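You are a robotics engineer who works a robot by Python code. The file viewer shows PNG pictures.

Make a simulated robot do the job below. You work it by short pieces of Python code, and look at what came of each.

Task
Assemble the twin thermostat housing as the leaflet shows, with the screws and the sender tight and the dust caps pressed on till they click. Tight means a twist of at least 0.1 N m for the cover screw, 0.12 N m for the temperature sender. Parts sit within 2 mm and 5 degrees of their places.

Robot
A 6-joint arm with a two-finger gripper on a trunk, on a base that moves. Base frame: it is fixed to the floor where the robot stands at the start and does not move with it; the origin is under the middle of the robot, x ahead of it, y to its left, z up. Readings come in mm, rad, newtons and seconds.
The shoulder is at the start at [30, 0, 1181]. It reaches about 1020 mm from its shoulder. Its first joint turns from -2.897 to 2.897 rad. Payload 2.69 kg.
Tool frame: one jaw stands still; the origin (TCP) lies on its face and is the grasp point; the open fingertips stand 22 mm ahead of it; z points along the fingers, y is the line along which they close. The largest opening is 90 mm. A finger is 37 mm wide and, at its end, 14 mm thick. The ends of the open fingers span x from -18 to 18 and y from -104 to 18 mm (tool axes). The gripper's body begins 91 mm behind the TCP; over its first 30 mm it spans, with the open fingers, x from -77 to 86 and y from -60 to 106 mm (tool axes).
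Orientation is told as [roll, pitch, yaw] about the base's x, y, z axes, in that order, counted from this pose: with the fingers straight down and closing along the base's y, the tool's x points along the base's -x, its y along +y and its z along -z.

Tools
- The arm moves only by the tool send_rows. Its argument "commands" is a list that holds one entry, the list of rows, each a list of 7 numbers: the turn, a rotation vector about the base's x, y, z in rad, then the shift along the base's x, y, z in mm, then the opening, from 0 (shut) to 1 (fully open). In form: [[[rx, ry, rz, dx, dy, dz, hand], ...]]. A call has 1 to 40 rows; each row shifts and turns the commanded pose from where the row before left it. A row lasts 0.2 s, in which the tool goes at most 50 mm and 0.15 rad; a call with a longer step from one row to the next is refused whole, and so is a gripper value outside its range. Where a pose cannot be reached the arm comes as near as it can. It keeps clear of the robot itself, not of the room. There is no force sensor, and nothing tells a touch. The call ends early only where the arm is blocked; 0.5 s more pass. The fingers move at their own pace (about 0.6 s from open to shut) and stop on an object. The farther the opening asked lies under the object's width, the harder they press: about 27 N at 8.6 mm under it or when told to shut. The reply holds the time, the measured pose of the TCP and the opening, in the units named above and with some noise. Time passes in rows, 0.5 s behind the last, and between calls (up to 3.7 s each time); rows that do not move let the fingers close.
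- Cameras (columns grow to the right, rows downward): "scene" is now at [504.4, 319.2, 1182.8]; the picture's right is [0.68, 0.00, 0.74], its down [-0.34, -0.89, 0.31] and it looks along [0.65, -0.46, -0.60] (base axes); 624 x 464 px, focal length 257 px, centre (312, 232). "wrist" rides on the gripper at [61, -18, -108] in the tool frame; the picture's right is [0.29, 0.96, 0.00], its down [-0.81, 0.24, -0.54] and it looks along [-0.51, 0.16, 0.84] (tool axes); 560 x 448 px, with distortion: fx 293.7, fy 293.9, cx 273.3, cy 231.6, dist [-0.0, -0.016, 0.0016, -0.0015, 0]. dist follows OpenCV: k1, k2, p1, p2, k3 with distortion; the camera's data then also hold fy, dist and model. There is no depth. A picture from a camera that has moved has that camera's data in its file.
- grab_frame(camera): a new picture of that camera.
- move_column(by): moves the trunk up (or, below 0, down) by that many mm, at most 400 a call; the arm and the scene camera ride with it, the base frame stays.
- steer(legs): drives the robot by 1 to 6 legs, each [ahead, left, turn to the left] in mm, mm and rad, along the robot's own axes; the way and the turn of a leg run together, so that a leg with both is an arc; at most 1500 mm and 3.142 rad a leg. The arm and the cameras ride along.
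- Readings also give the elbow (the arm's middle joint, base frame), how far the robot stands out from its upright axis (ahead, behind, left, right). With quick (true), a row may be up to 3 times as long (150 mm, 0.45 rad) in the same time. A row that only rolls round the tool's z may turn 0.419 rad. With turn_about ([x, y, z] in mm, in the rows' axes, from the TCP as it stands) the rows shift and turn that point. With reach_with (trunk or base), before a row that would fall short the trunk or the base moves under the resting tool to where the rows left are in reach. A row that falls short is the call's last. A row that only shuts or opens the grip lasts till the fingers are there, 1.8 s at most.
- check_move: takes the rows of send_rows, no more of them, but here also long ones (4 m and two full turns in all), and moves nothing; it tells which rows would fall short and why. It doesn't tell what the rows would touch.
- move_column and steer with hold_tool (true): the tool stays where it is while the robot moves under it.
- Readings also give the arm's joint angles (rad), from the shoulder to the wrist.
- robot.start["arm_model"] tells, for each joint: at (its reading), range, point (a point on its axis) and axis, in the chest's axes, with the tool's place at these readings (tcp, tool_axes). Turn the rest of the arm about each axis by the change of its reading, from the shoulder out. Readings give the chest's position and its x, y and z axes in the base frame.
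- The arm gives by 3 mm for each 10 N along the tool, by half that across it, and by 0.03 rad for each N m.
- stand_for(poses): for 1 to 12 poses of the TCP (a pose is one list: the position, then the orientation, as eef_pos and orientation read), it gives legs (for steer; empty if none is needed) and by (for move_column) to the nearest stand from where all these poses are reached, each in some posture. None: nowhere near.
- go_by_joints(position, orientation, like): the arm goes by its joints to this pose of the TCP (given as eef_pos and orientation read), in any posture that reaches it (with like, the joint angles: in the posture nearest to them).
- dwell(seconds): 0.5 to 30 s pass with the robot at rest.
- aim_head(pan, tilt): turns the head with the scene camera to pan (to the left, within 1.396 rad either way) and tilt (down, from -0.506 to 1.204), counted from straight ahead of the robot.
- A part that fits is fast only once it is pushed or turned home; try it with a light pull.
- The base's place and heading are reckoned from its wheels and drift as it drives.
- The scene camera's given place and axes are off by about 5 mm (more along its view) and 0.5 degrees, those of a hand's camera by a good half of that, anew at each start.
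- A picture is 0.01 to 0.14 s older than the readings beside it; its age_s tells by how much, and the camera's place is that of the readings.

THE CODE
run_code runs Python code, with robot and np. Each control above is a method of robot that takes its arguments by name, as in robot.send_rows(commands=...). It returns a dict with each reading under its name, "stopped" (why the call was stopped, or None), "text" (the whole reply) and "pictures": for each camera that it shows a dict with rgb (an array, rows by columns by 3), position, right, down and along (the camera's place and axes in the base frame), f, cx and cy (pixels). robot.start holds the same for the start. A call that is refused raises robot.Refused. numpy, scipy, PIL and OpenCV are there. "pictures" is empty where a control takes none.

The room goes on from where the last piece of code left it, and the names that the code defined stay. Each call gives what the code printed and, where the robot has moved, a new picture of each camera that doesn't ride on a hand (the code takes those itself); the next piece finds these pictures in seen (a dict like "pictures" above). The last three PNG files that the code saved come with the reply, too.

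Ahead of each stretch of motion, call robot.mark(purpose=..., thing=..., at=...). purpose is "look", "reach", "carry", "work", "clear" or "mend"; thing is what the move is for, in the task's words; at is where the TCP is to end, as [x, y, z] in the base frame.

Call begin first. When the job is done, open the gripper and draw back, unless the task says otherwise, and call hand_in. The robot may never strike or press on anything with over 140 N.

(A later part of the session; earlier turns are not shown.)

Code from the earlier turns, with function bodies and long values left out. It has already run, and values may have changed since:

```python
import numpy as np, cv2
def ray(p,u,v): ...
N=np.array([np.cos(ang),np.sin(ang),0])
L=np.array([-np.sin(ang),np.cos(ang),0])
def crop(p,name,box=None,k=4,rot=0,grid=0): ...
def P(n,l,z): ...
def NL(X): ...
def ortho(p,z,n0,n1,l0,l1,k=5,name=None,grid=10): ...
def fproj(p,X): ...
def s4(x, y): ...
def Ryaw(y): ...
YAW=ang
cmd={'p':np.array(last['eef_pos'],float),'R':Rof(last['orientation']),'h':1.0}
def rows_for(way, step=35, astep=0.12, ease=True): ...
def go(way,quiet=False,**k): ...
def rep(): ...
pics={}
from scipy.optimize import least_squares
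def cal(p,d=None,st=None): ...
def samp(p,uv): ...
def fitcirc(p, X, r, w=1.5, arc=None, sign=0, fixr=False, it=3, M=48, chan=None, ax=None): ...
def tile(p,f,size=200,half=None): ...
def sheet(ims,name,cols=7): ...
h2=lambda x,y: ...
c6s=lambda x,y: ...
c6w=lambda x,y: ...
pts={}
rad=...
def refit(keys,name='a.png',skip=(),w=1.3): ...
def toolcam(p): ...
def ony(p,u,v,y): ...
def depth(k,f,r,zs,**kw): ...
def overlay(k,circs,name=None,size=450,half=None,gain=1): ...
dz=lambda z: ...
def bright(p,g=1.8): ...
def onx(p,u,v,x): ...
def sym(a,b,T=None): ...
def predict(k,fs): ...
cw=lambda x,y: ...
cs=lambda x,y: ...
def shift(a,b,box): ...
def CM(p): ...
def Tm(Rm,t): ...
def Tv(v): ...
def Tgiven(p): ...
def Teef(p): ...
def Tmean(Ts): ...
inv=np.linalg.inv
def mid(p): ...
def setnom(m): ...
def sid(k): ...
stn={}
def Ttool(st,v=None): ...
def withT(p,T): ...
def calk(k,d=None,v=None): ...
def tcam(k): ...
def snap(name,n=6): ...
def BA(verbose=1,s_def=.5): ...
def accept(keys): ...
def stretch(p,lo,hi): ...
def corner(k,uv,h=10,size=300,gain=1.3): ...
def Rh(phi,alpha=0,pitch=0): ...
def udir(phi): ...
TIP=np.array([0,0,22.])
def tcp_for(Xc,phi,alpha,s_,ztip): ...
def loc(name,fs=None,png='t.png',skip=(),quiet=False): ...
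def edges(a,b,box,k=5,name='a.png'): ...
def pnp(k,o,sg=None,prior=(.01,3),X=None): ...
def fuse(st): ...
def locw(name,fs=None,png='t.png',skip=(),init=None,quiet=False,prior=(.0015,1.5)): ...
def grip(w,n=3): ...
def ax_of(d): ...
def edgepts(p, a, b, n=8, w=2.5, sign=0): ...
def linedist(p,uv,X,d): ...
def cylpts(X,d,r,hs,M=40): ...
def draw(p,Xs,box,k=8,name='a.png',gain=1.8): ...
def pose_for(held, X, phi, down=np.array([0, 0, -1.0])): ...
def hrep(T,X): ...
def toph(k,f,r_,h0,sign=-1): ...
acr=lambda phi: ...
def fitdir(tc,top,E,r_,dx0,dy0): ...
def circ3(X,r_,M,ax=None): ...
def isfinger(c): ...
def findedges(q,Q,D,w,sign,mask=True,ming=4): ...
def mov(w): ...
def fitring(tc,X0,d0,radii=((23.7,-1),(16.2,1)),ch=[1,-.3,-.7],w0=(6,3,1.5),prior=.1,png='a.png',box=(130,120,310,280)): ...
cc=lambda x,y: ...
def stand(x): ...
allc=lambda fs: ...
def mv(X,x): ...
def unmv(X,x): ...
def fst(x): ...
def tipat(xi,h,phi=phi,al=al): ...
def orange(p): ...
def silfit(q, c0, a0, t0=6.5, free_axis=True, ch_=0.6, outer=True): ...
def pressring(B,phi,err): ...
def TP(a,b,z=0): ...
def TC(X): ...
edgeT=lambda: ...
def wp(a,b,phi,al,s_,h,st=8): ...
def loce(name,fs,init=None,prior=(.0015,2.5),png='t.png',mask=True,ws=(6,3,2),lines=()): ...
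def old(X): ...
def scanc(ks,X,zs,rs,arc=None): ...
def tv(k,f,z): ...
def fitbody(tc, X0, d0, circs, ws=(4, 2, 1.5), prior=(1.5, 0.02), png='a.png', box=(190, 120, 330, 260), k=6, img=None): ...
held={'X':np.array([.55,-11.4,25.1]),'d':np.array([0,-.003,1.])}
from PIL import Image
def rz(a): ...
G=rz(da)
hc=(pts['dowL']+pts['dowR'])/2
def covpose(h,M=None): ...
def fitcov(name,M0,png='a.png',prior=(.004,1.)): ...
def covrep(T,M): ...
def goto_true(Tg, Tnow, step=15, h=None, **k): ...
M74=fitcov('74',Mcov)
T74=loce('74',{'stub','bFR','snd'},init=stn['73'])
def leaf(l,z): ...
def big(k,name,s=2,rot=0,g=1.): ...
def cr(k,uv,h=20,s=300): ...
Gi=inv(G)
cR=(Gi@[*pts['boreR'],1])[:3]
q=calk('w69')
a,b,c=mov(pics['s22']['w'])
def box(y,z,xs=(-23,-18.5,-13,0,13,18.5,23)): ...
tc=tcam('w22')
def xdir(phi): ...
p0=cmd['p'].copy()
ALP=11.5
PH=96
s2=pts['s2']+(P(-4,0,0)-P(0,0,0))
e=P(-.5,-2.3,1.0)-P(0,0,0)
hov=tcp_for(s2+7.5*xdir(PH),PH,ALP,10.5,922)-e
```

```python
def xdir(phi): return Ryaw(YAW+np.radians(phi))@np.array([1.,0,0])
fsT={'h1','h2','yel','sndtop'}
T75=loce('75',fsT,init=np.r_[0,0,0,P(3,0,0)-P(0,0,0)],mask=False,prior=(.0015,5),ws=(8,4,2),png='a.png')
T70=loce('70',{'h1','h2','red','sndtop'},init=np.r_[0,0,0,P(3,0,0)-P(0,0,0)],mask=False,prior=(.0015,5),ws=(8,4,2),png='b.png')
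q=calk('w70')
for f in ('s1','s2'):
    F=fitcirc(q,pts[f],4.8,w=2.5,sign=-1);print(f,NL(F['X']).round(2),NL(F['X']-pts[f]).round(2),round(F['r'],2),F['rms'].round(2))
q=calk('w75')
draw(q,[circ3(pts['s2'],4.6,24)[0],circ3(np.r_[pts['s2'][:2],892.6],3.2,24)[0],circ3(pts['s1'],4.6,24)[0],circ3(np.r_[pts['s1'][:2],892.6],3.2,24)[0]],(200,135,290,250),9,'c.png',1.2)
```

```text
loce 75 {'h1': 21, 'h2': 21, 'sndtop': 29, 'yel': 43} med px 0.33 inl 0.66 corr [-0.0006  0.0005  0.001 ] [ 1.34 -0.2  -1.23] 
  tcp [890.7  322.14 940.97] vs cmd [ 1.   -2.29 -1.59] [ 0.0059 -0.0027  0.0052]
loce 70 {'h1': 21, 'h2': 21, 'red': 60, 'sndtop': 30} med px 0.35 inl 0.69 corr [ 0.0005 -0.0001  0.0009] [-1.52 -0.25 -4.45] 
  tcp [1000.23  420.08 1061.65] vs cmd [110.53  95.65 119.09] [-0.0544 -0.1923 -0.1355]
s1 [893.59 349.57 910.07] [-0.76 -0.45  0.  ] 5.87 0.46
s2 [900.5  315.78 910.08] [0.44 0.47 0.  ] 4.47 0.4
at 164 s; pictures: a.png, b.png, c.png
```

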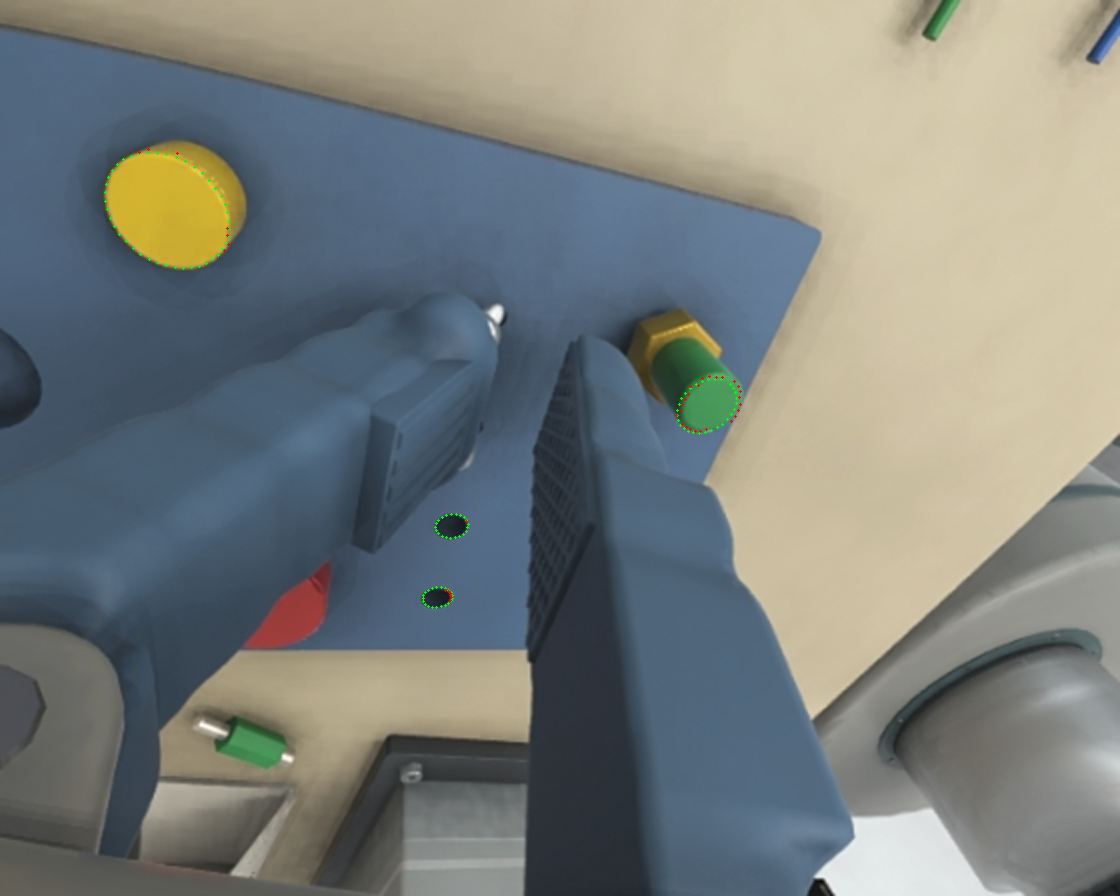

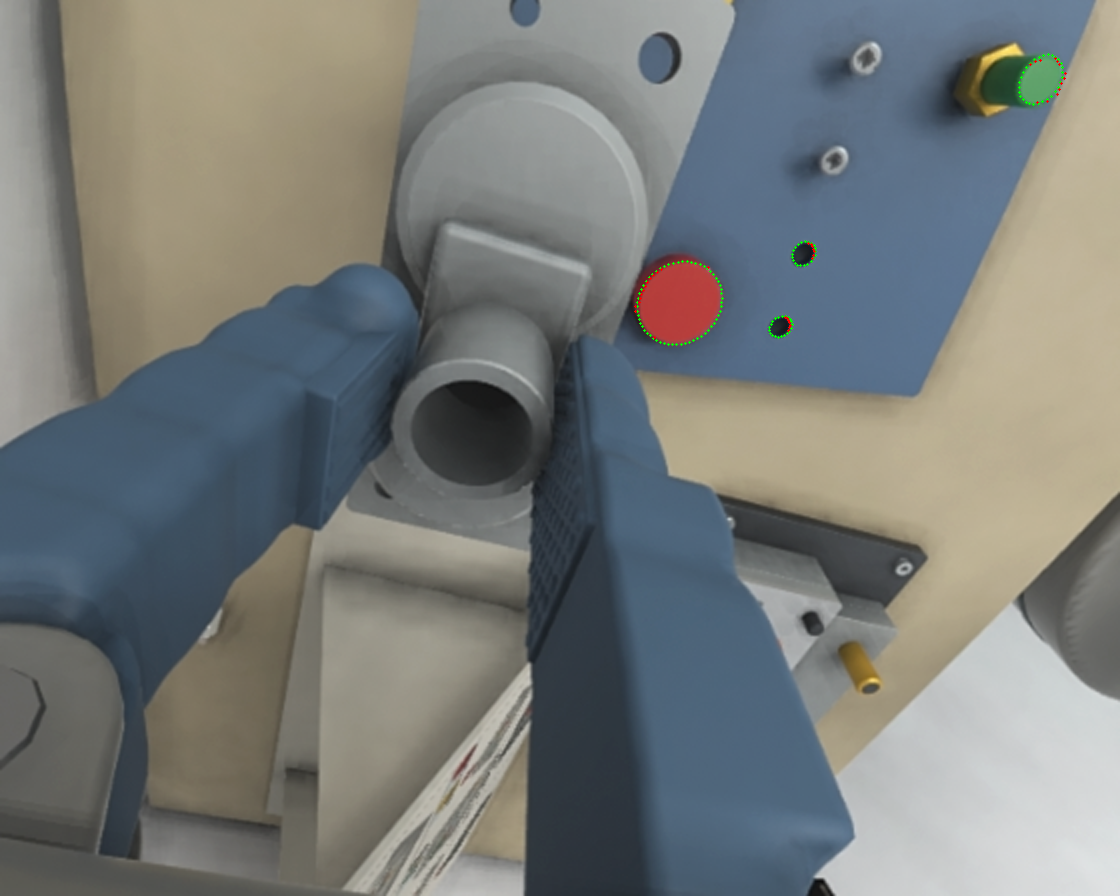

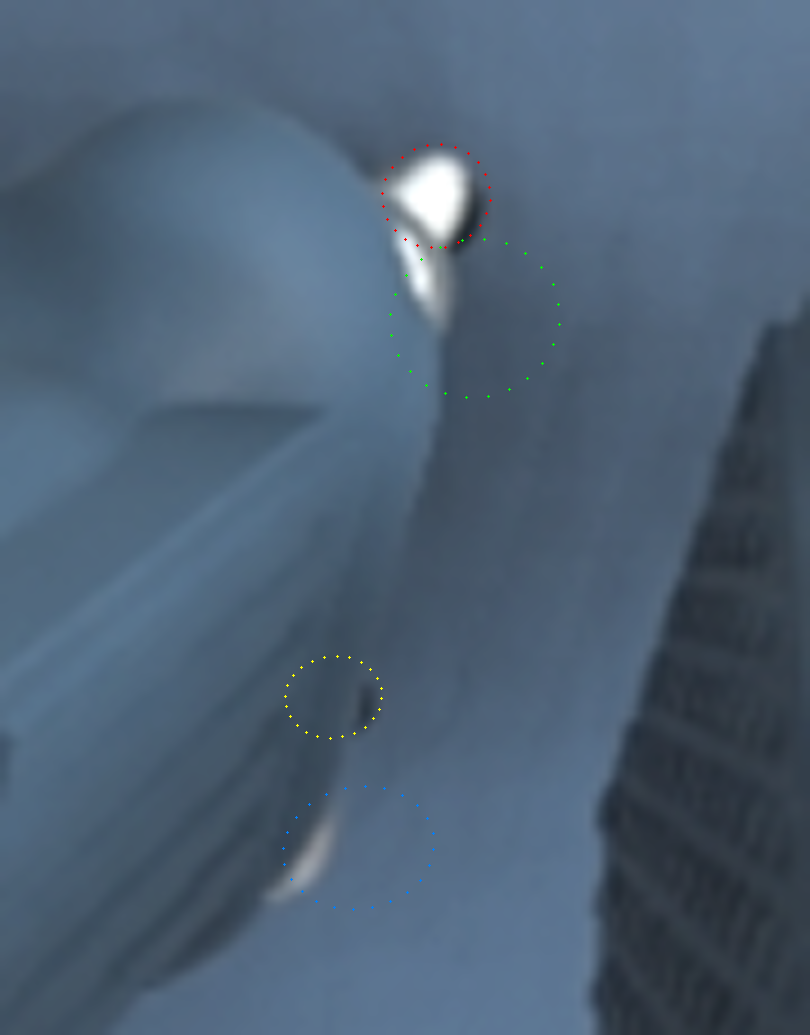

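```python
def cutk(k,X,h=22,s=440,g=1.2,extra=()):
    q=calk(k);uv=fproj(q,X)[0];u0,v0=int(uv[0]-h),int(uv[1]-h)
    im=cv2.warpAffine(np.clip(pics[k]['rgb']*g,0,255).astype(np.uint8),np.array([[s/(2*h),0,-(u0-.5)*s/(2*h)-.5],[0,s/(2*h),-(v0-.5)*s/(2*h)-.5]]),(s,s),flags=cv2.INTER_CUBIC)
    for Q,col in extra:
        for a in fproj(q,Q): cv2.circle(im,(int((a[0]-u0+.5)*s/(2*h)),int((a[1]-v0+.5)*s/(2*h))),1,col,-1)
    cv2.putText(im,'%s %d %d'%(k,u0,v0),(3,14),0,.5,(255,255,0),1);return im
def scr(f): return [(circ3(pts[f],4.6,24)[0],(0,255,0)),(circ3(np.r_[pts[f][:2],892.6],3.2,24)[0],(255,0,0))]
rows=[]
for f in ('s1','s2'):
    rows.append(np.hstack([cutk(k,pts[f]-dz(8),s=350,extra=scr(f)) for k in ('w70','s75','s58','s54')]))
for f in ('s1','s2'):
    rows.append(np.hstack([cutk(k,pts[f]-dz(8),s=350,extra=scr(f)) for k in ('w60','w57','w53','w48')]))
Image.fromarray(np.vstack(rows)).save('a.png')
```

```text
at 164 s; pictures: a.png
```

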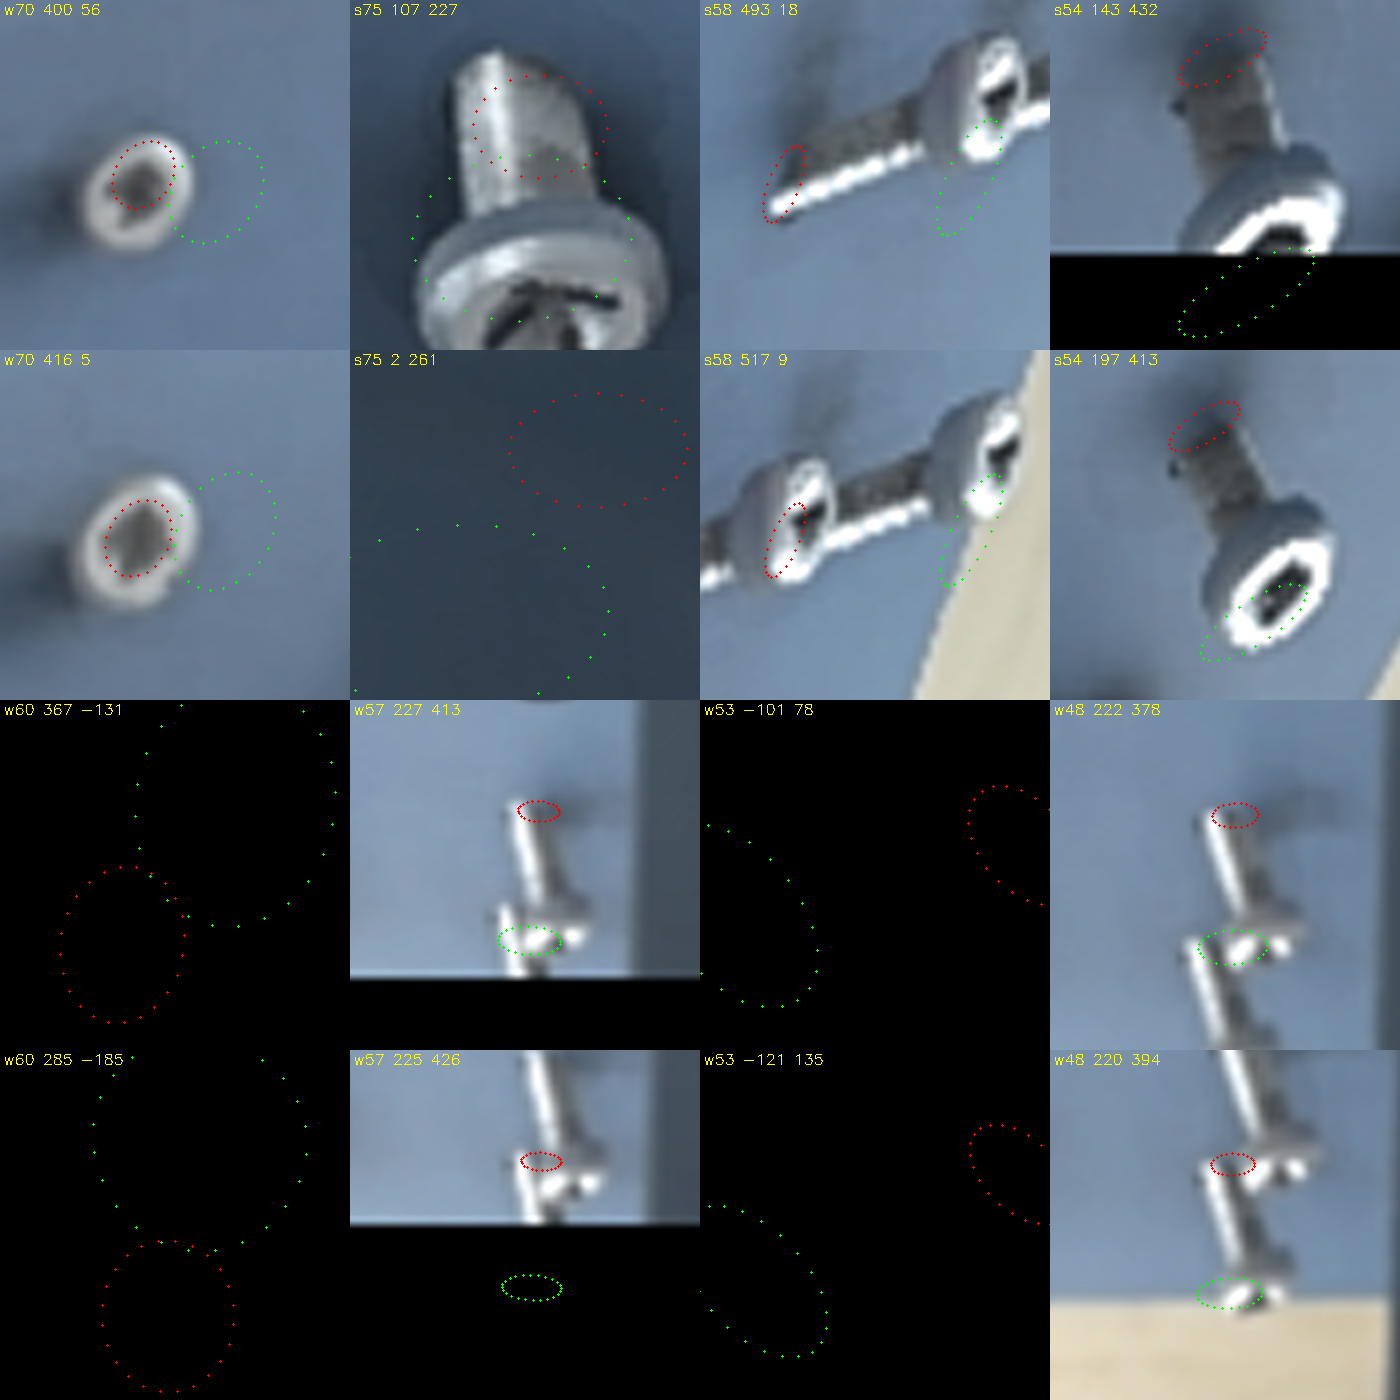

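```python
def px(o,x,y): return np.array([o[0]-.5+x/7.95,o[1]-.5+y/7.95])
obs={'s1':[('s58',px((493,18),82,185),px((493,18),295,100)),('w57',px((227,413),180,112),px((227,413),203,235)),('w48',px((222,378),178,118),px((222,378),208,245)),('w70',None,px((400,56),138,190)),('s75',px((107,227),168,105),px((107,227),192,350))],
     's2':[('s54',px((197,413),162,95),px((197,413),230,245)),('w48',px((220,394),172,120),px((220,394),205,242)),('w70',None,px((416,5),138,190))]}
for f,ob in obs.items():
    B=np.r_[pts[f][:2],892.8]
    def res(x):
        r=[]
        for k,b,h in ob:
            q=calk(k);pb=fproj(q,B)[0];ph=fproj(q,B+x)[0]
            r+=list((ph-pb)-(h-(pb if b is None else b)))
        return np.array(r)
    so=least_squares(res,[0,0,17.]);print(f,NL(so.x).round(2),np.linalg.norm(so.x).round(2),so.fun.round(1))
crop(pics['s75'],'a.png',(100,220,165,290),12)
q=calk('s75');print(NL(q['position']),NL(pics['s75']['position']))
draw(q,[circ3(pts[f],rad[f][0],30)[0] for f in ('h1','h2','red')],(100,170,330,330),4,'b.png',1.3)
```

```text
s1 [ 6.91  0.47 17.22] 18.57 [ 0.  -1.3  1.8  1.2  2.4  0.6  1.7 -1.7  0.6 -2.4]
s2 [ 6.69  2.41 17.21] 18.62 [-0.9 -0.3  1.8  0.1  1.2 -0.3]
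[ 847.96941066  365.9001867  1031.00475843] [ 845.67371865  364.54185163 1036.9       ]
at 164 s; pictures: a.png, b.png
```

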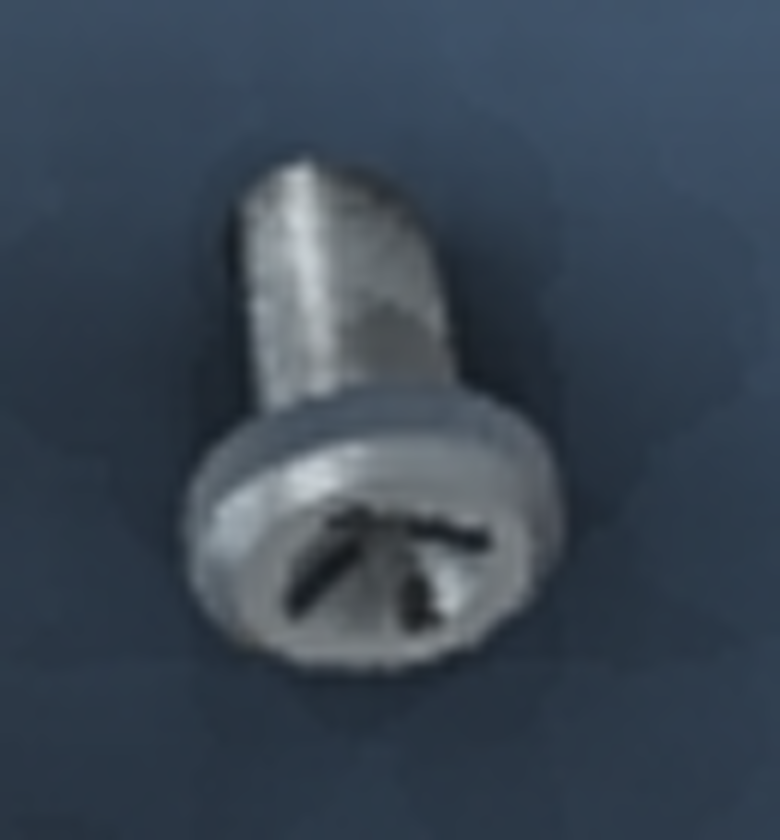

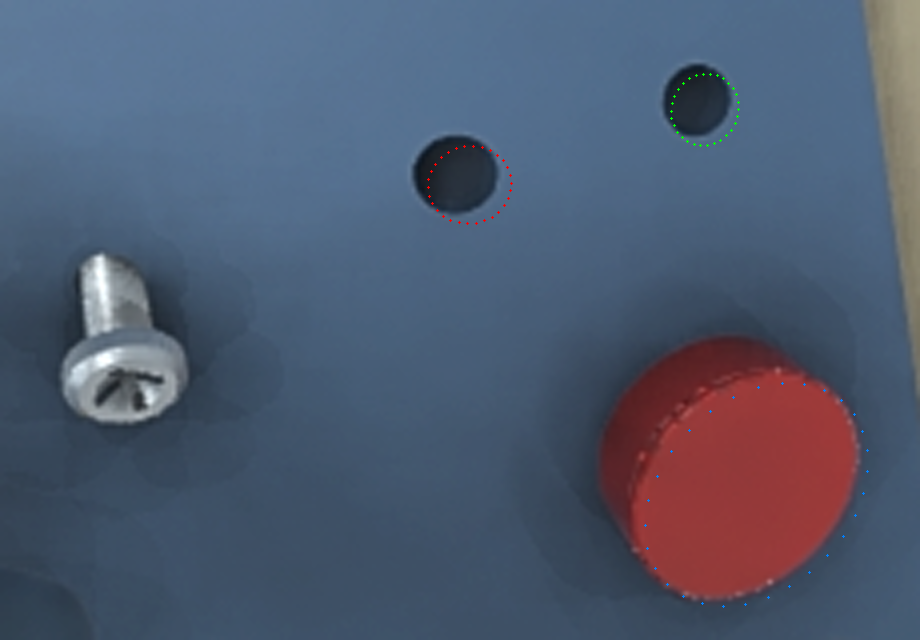

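```python
T75=loce('75',{'h1','h2','yel'},mask=False,prior=(.0015,5),ws=(3,2),png=None)
def mkT(p,R):
    T=np.eye(4);T[:3,:3]=R;T[:3,3]=p;return T
ALP=10;PH=108
B2=np.r_[pts['s2'][:2],892.6]
Tg=mkT(tcp_for(B2+7.5*xdir(PH),PH,ALP,6.9,893.7),Rh(PH,ALP))
e75=T75[:3,3]-cmd['p']
pc=Tg[:3,3]-e75;print(NL(pc),NL(cmd['p']))
robot.mark(purpose='reach',thing='cover screw',at=[float(x) for x in pc])
go([(pc+dz(24),Tg[:3,:3],18/90,9),(pc+dz(7),None,None,8)])
snap('76')
T76=loce('76',{'h1','h2','yel'},init=stn['75'],mask=False,prior=(.0015,5),ws=(6,3,2),png='a.png')
print('to goal',NL(Tg[:3,3]-T76[:3,3]).round(2),'B in tool',(inv(T76)@[*B2,1])[:3].round(2))
H2=B2+P(6.7,2.4,17.3)-P(0,0,0)
draw(calk('w76'),[circ3(H2,4.4,24)[0],circ3(B2,3.3,24)[0]],(205,150,305,250),9,'b.png',1.4)
```

```text
loce 75 {'h1': 21, 'h2': 21, 'yel': 43} med px 0.16 inl 0.89 corr [-0.0007  0.      0.0018] [ 1.28 -0.37 -1.12] 
  tcp [890.64 321.97 941.08] vs cmd [ 0.94 -2.46 -1.48] [ 0.0058 -0.0031  0.0061]
[898.51425959 309.68660087 916.84485161] [889.70037829 324.42982641 942.5583435 ]
t 165.9 nl [901.1 308.8 924. ] err [ 2.6 -0.8  0.2] rot err [ 0.006  -0.0016  0.0048] w 17.7 q [0.312, 0.476, 0.0, 1.833, -0.119, 0.976, -2.138] chest z 1040.8 None
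loce 76 {'h1': 21, 'h2': 21, 'yel': 43} med px 0.21 inl 0.88 corr [-0.0005  0.0001  0.0019] [-0.11 -0.69 -1.05] 
  tcp [900.99 308.15 922.95] vs cmd [ 2.47 -1.54 -0.89] [ 0.0055 -0.0014  0.0068]
to goal [-1.53 -0.93 -7.59] B in tool [-6.92 -6.6  29.7 ]
at 166 s; pictures: scene, a.png, b.png
```

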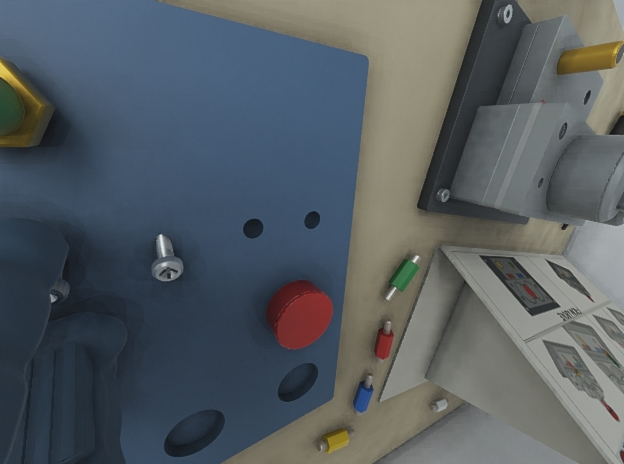

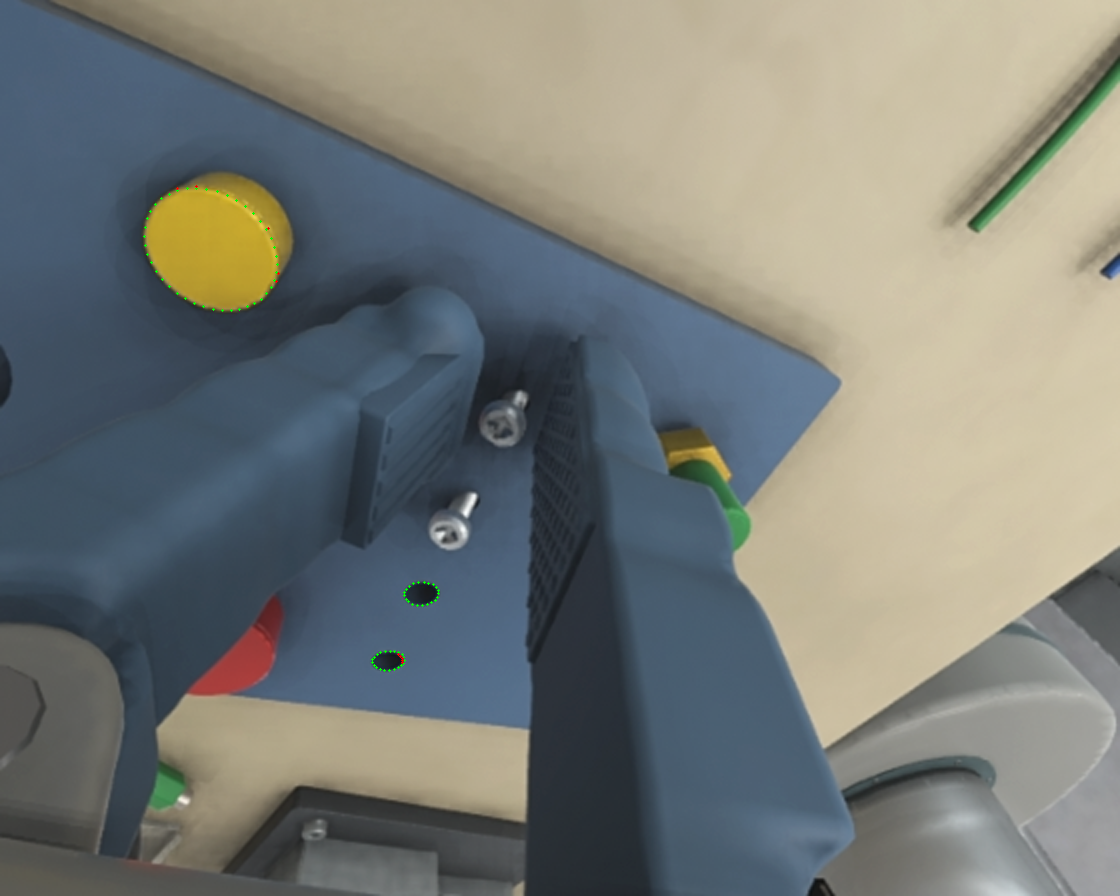

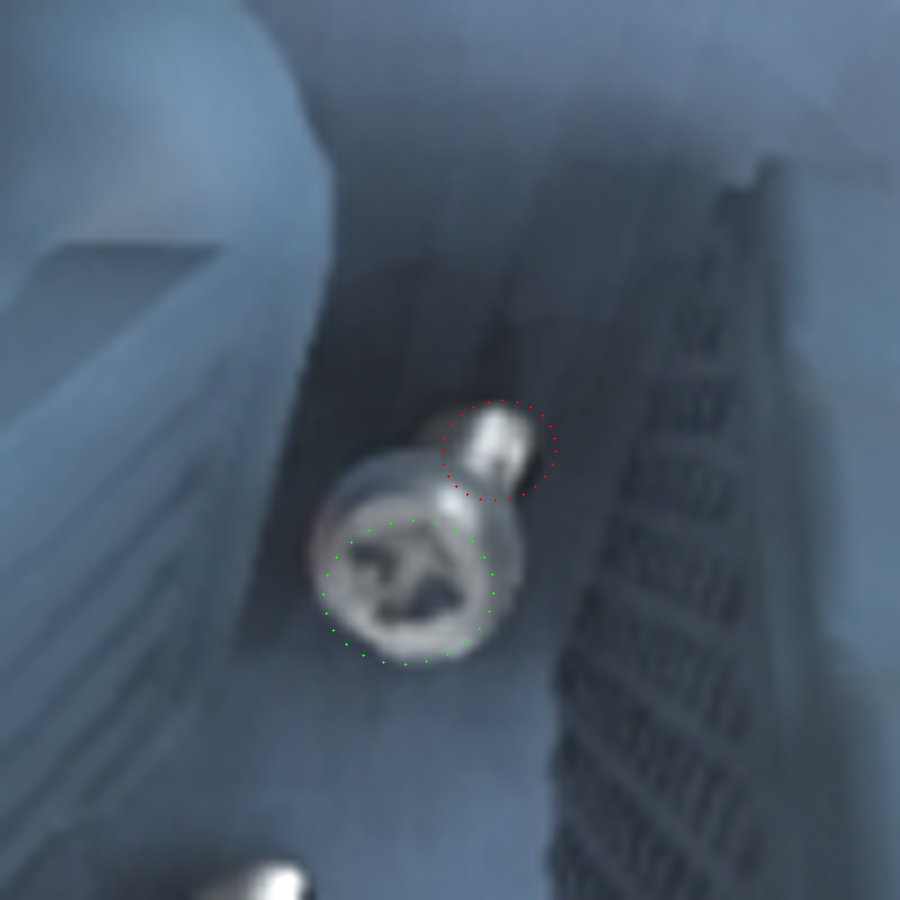

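```python
d=Tg[:3,3]-T76[:3,3]+0.6*udir(PH)
go([(cmd['p']+d,None,None,4)],ease=False)
grip(4,2)
snap('77')
T77=loce('77',{'h1','h2','yel'},init=stn['76'],mask=False,prior=(.0015,5),ws=(6,3,2),png=None)
print('to goal',NL(Tg[:3,3]-T77[:3,3]).round(2),'B in tool',(inv(T77)@[*B2,1])[:3].round(2))
draw(calk('w77'),[circ3(B2,3.3,24)[0]],(205,150,305,250),9,'b.png',1.6)
```

```text
t 166.6 nl [899.4 307.1 917.1] err [ 1.9 -1.8  0.8] rot err [ 0.007  -0.0026  0.0018] w 17.7 q [0.314, 0.487, 0.0, 1.841, -0.12, 0.956, -2.138] chest z 1040.7 None
t 167.5 nl [899.1 307.1 916.8] err [ 1.6 -1.8  0.5] rot err [ 0.007  -0.0006  0.0018] w 9.1 q [0.316, 0.487, 0.0, 1.841, -0.12, 0.958, -2.138] chest z 1040.8 None
loce 77 {'h1': 21, 'h2': 21, 'yel': 43} med px 0.26 inl 0.82 corr [-0.0012 -0.0002  0.0027] [ 0.04 -0.12 -1.62] 
  tcp [899.17 307.02 915.18] vs cmd [ 1.62 -1.93 -1.08] [ 0.0058 -0.0007  0.0045]
to goal [0.28 0.21 0.19] B in tool [-7.47 -7.31 21.68]
at 168 s; pictures: scene, b.png
```

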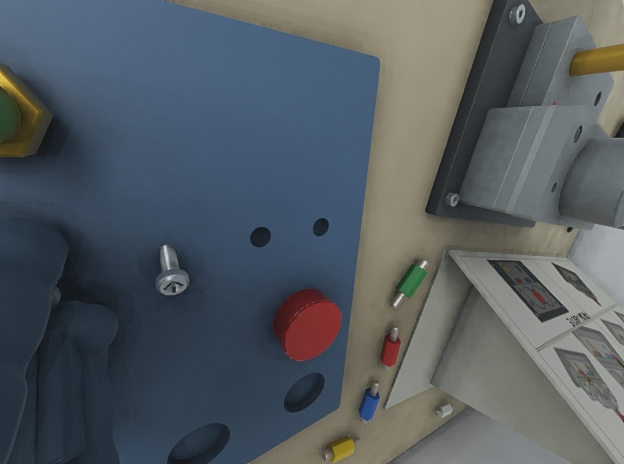

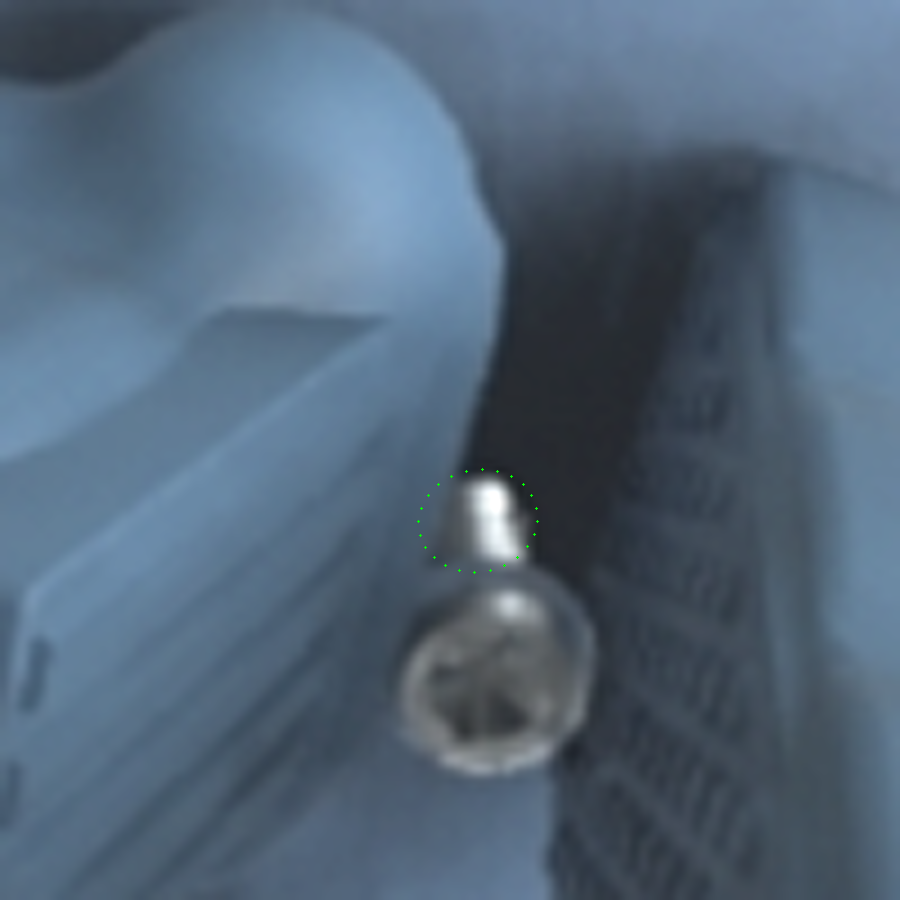

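```python
robot.mark(purpose='carry',thing='cover screw',at=[float(x) for x in P(828,563,967)])
p0=cmd['p'].copy();zt=cmd['R'][:,2]
go([(p0-10*zt,None,None,5),(p0-10*zt+dz(45)+10*L,Rh(102,4),None,22)])
snap('78',8)
tc=tcam('w78')
draw(tc,[np.array([[-7.5,-7,z] for z in (3.6,7.6,22,26,30)])],(215,170,295,250),11,'a.png',1.6)
crop(pics['s78'],'b.png',(20,240,120,340),8)
```

```text
t 169.2 nl [901.1 317.1 971.1] err [ 1.9 -2.4 -0. ] rot err [-0.0001 -0.0008  0.0036] w 9.1 q [0.326, 0.363, 0.0, 1.859, -0.044, 0.976, -2.094] chest z 1040.7 None
at 169 s; pictures: scene, a.png, b.png
```

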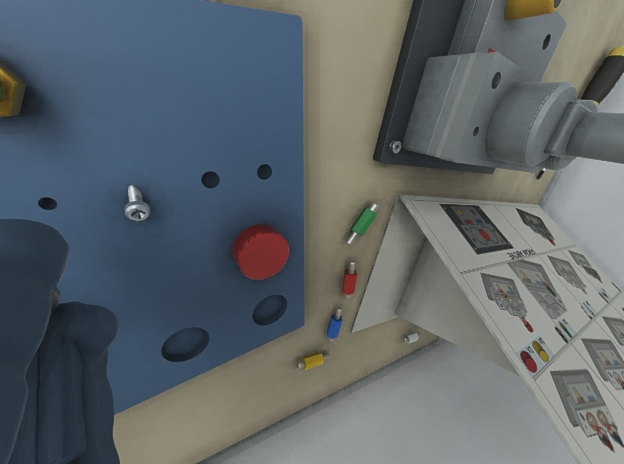

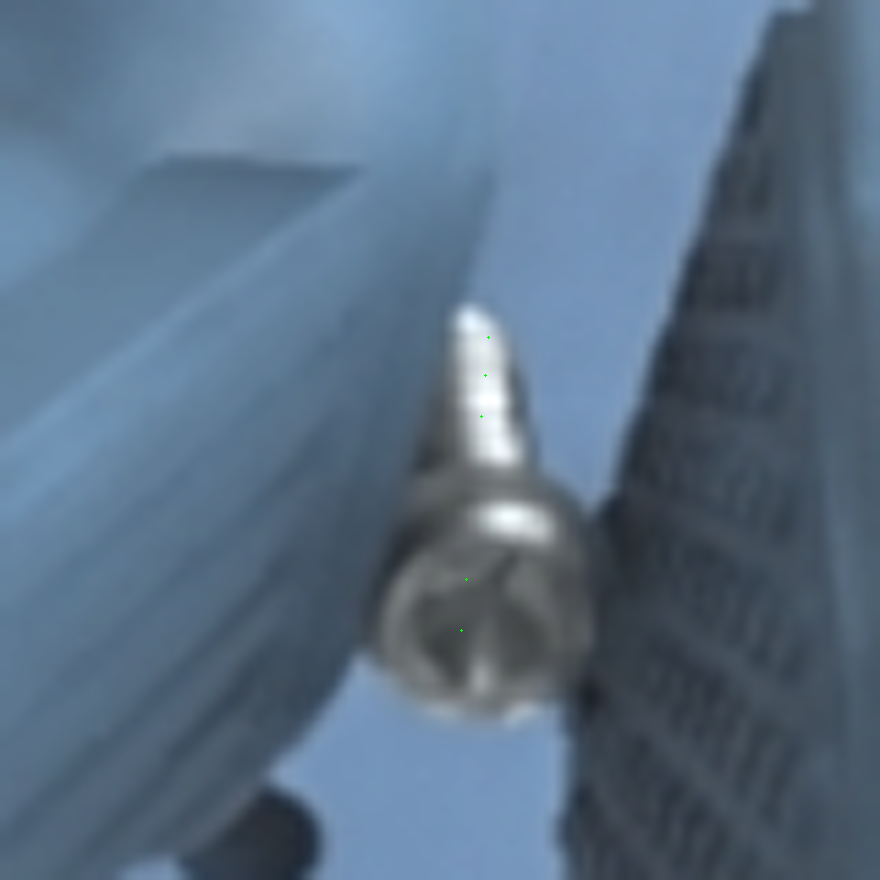

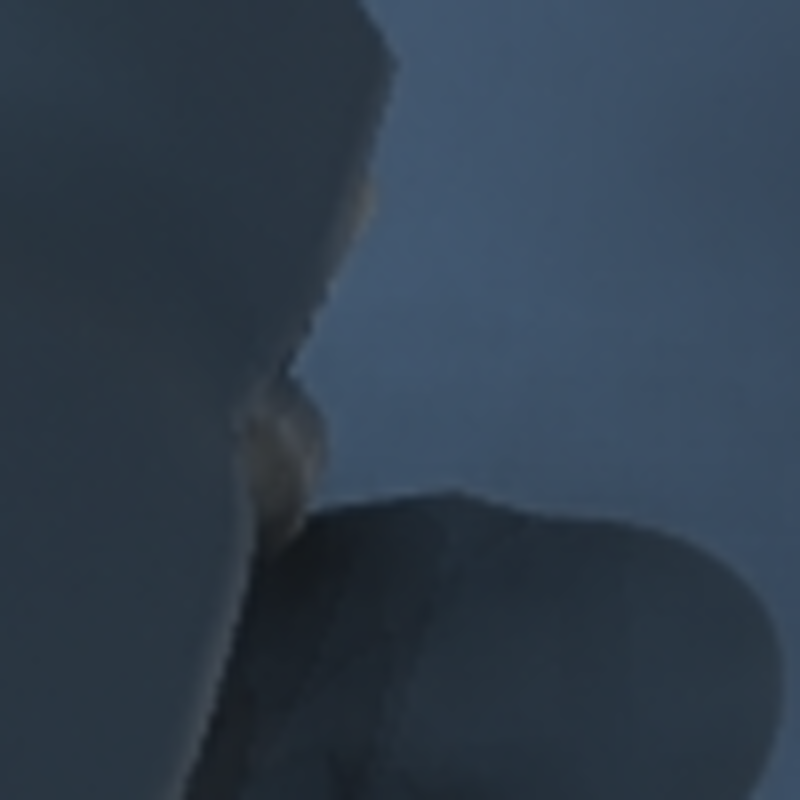

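```python
def scrmodel(H,d,Ls=26,M=28):
    e1,e2=ax_of(d);out=[]
    for s_,r_ in ((0,4.4),(1.2,5.5),(4,5.5),(Ls-2,3),(Ls,1.8)): out.append(circ3(H+s_*d,r_,M,(e1,e2))[0])
    return out
Bt=(inv(T77)@[*B2,1])[:3]+[0,-.3,0]
o,dd=ray(tc,258.1,227.0);H=o+dd*(3.6-o[2])/dd[2];d=(Bt-H)/np.linalg.norm(Bt-H);print(H.round(2),d.round(3))
draw(tc,scrmodel(H,d,26),(230,185,280,245),16,'a.png',1.6)
draw(tcam('s78'),scrmodel(H,d,26),(25,245,95,325),11,'b.png',2.2)
```

```text
[-7.39 -6.29  3.6 ] [-0.004 -0.073  0.997]
at 169 s; pictures: a.png, b.png
```

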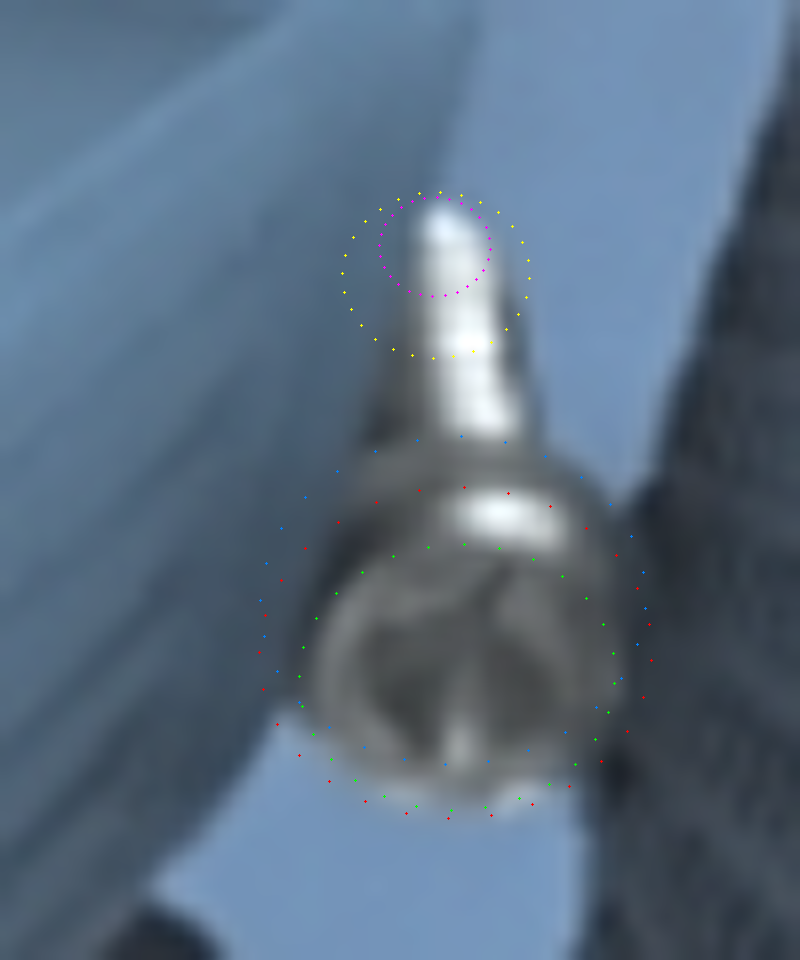

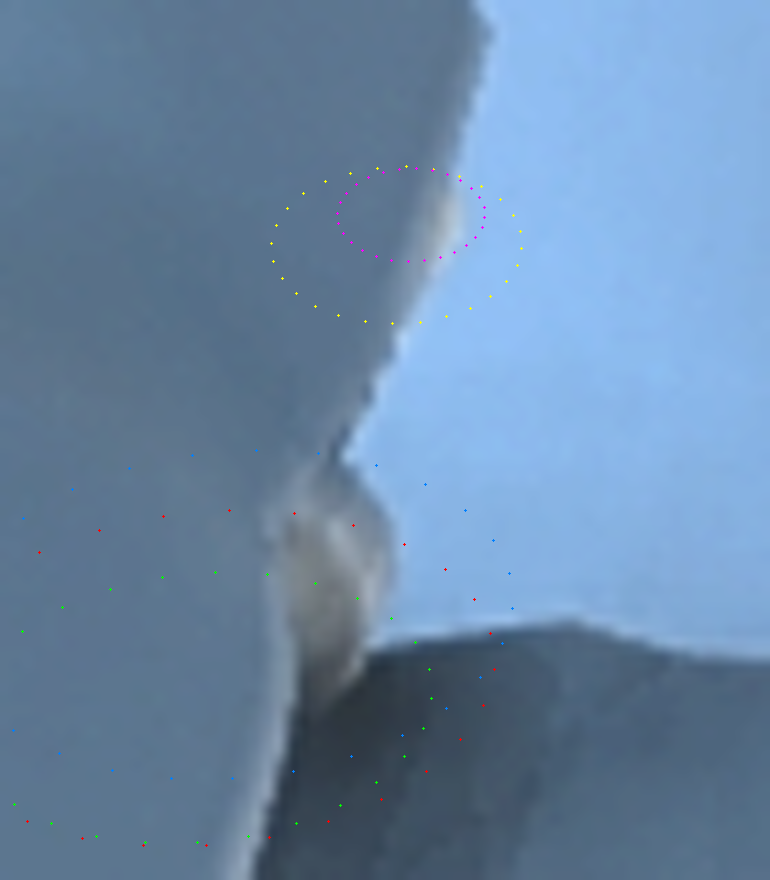

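```python
d=np.array([-.02,-.06,1]);d/=np.linalg.norm(d)
held.update(X=np.array([-7.6,-8.0,29.5]),d=d)
ZF=942.6
for a,b in (('cvsR','hR'),('cvsL','hL')):
    x=(G@[*pts[a],1])[:3];x[2]=ZF;pts[b]=x;rad[b]=(3.2,1);print(b,NL(x).round(2),NL(pts['scr'+b[1]]).round(2))
pts['hR'][:2]=(pts['hR'][:2]+pts['scrR'][:2])/2
e=P(-.5,-2.3,0.6)-P(0,0,0)
pt,Rt=pose_for(held,pts['hR'],97)
print(NL(pt))
go([(P(860,450,1005),Rt,None,38),(pt-e+dz(22)-12*L,None,None,34),(pt-e+dz(7),None,None,10)])
snap('79')
T79=loce('79',{'stub','bFR','bBR','dowRt','hR'},init=stn['74'],png='a.png')
hrep(T79,pts['hR'])
q=calk('w79');draw(q,[circ3(pts['hR'],3.2,24)[0],(T79@[*held['X'],1])[None,:3]],(215,150,305,240),10,'b.png',1.3)
```

```text
hR [833.59 571.06 942.6 ] [833.46 571.22 930.71]
hL [813.92 718.11 942.6 ] [814.08 717.95 930.78]
[828.2128812  563.43031532 972.67191619]
t 172.6 nl [830.2 562.5 978.2] err [ 1.5 -3.2 -0.9] rot err [0.0006 0.003  0.0062] w 9.1 q [-0.213, 0.161, 0.0, 2.131, -0.019, 0.911, -1.485] chest z 1041.2 None
loce 79 {'bBR': 20, 'bFR': 20} med px 0.10 inl 1.00 corr [0.     0.0001 0.0002] [-1.84  0.6   1.13] 
  tcp [828.41 563.13 979.33] vs cmd [-0.3  -2.6   0.26] [0.0006 0.0031 0.0064]
held point - target [ 0.06 -0.28  6.64] axis [-0.003 -0.    -1.   ]
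at 173 s; pictures: scene, a.png, b.png
```

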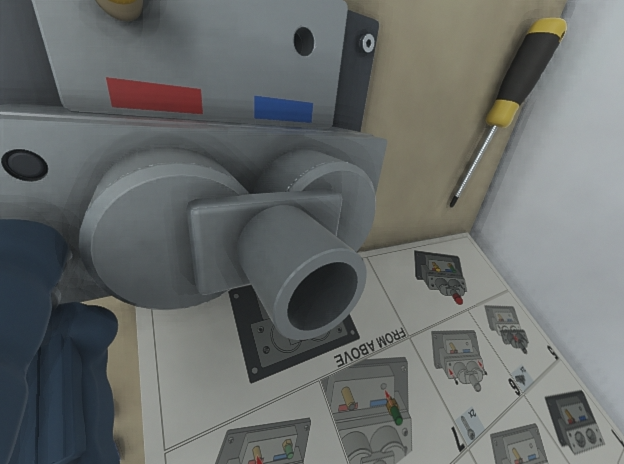

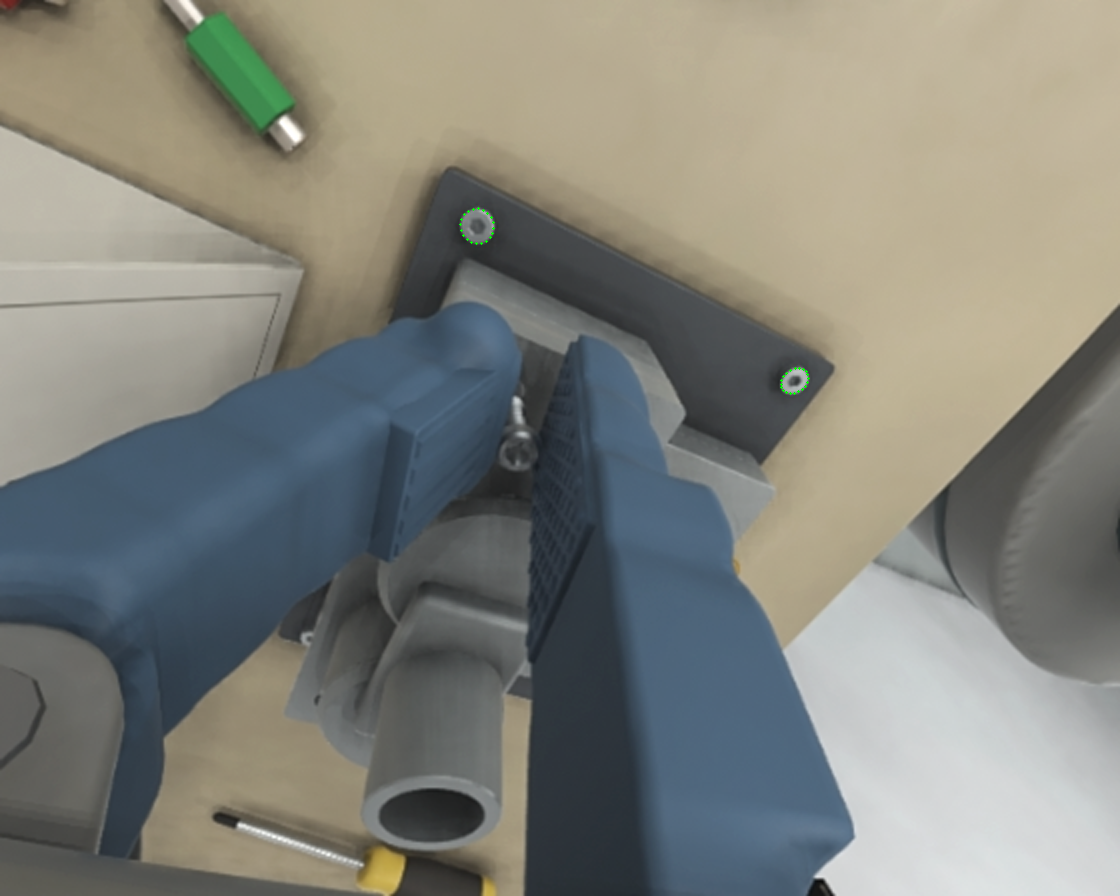

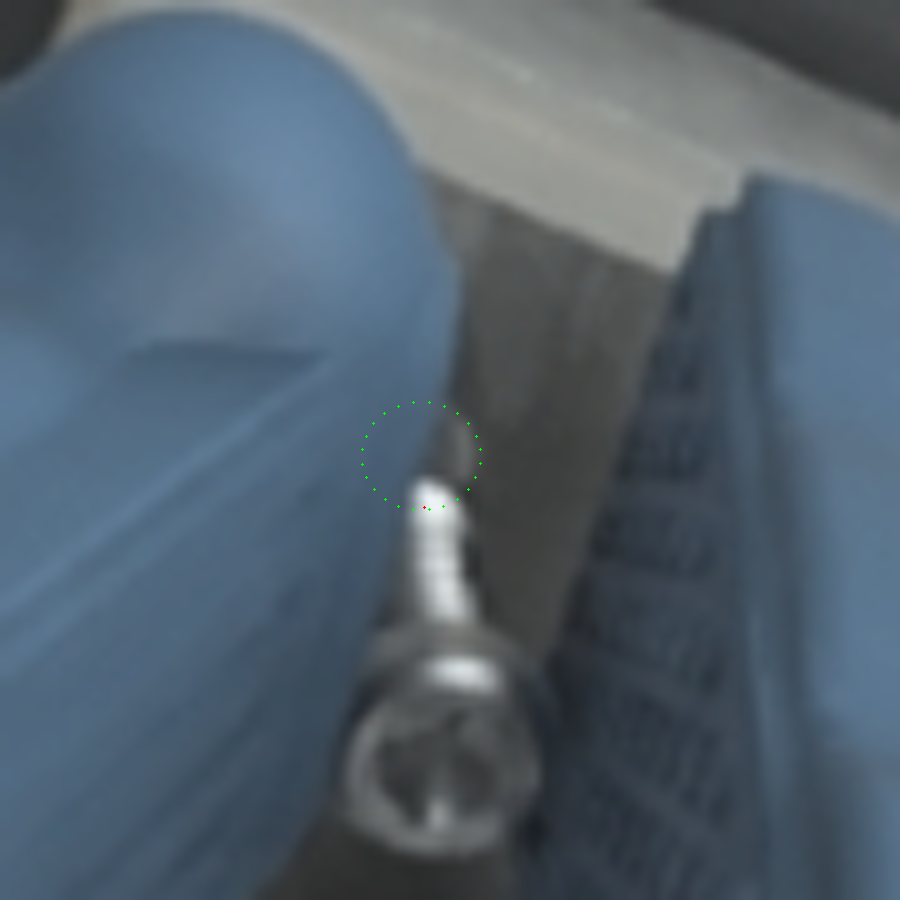

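```python
Wc=T74@M74
pts['spig']=(Wc@[*pts['cvtop'],1])[:3];pts['spig'][:2]=hc[:2];rad['spig']=(11.75,1);print(NL(pts['spig']),NL((Wc@[*pts['cvtop'],1])[:3]))
T79=loce('79',{'bFR','bBR','spig','bBL'},png='a.png',ws=(4,2,1.5))
hrep(T79,pts['hR'])
```

```text
[ 823.757969    644.58658362 1015.90658875] [ 823.73835104  644.37314256 1015.90658875]
loce 79 {'bBL': 15, 'bBR': 20, 'bFR': 20, 'spig': 47} med px 0.22 inl 0.88 corr [-0.0013 -0.0026  0.0009] [-2.25  0.62  1.16] 
  tcp [828.   563.15 979.36] vs cmd [-0.71 -2.58  0.29] [-0.0008  0.0005  0.0071]
held point - target [-0.27 -0.27  6.68] axis [-0.    -0.001 -1.   ]
at 173 s; pictures: a.png
```

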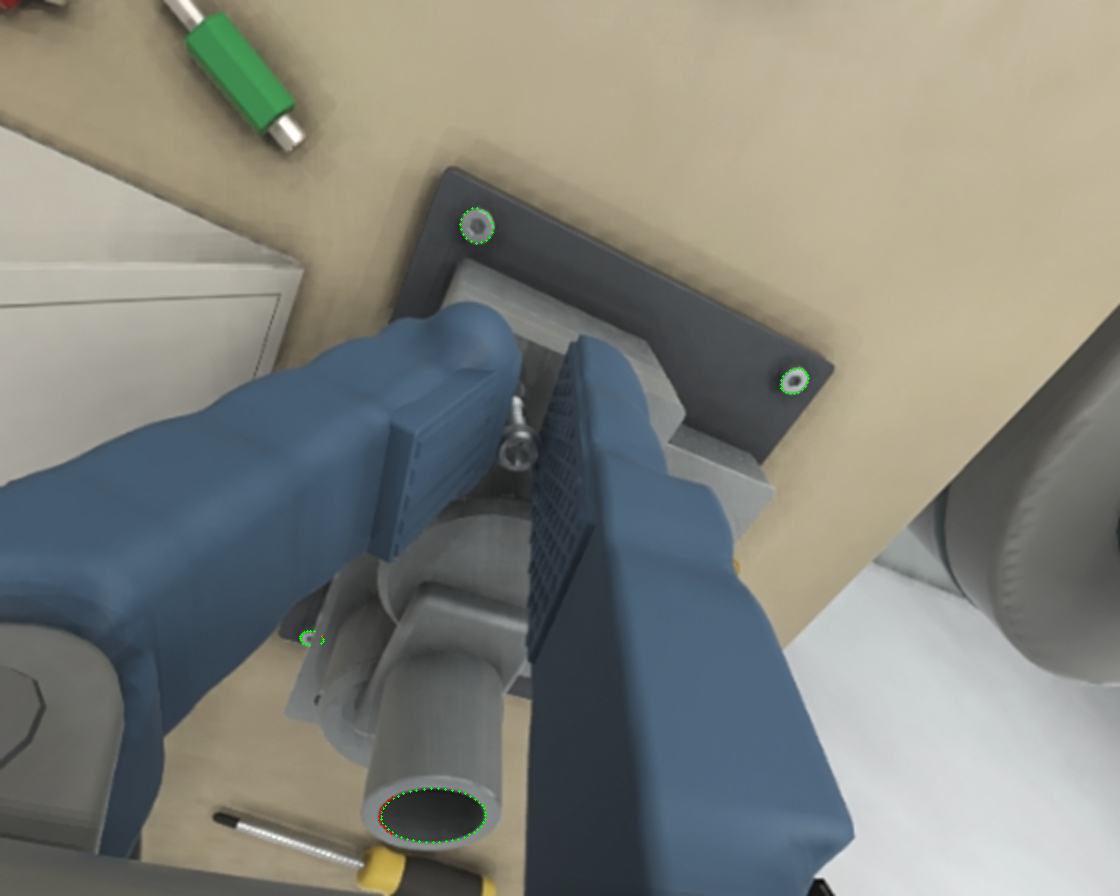

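```python
go([(cmd['p']+.1*N+.25*L-dz(12.8),None,None,3.3)],ease=False)
snap('80')
T80=loce('80',{'bFR','bBR','spig'},init=stn['79'],png=None,ws=(4,2,1.5))
hrep(T80,pts['hR'])
q=calk('w80');draw(q,[circ3(pts['hR'],3.2,24)[0],(T80@[*held['X'],1])[None,:3]],(215,150,305,240),10,'b.png',1.5)
```

```text
t 173.7 nl [830.4 565.1 966.5] err [ 1.6 -0.9  0.2] rot err [0.0006 0.003  0.0062] w 9.1 q [-0.215, 0.18, 0.0, 2.145, -0.019, 0.88, -1.482] chest z 1041.2 None
loce 80 {'bBR': 20, 'bFR': 20, 'spig': 31} med px 0.20 inl 0.86 corr [-0.     -0.0027  0.0005] [-2.04 -1.4   0.75] 
  tcp [828.4  563.72 967.25] vs cmd [-0.41 -2.26  0.98] [0.0005 0.0003 0.0067]
held point - target [ 0.12  0.34 -5.42] axis [-0.  0. -1.]
at 174 s; pictures: scene, b.png
```

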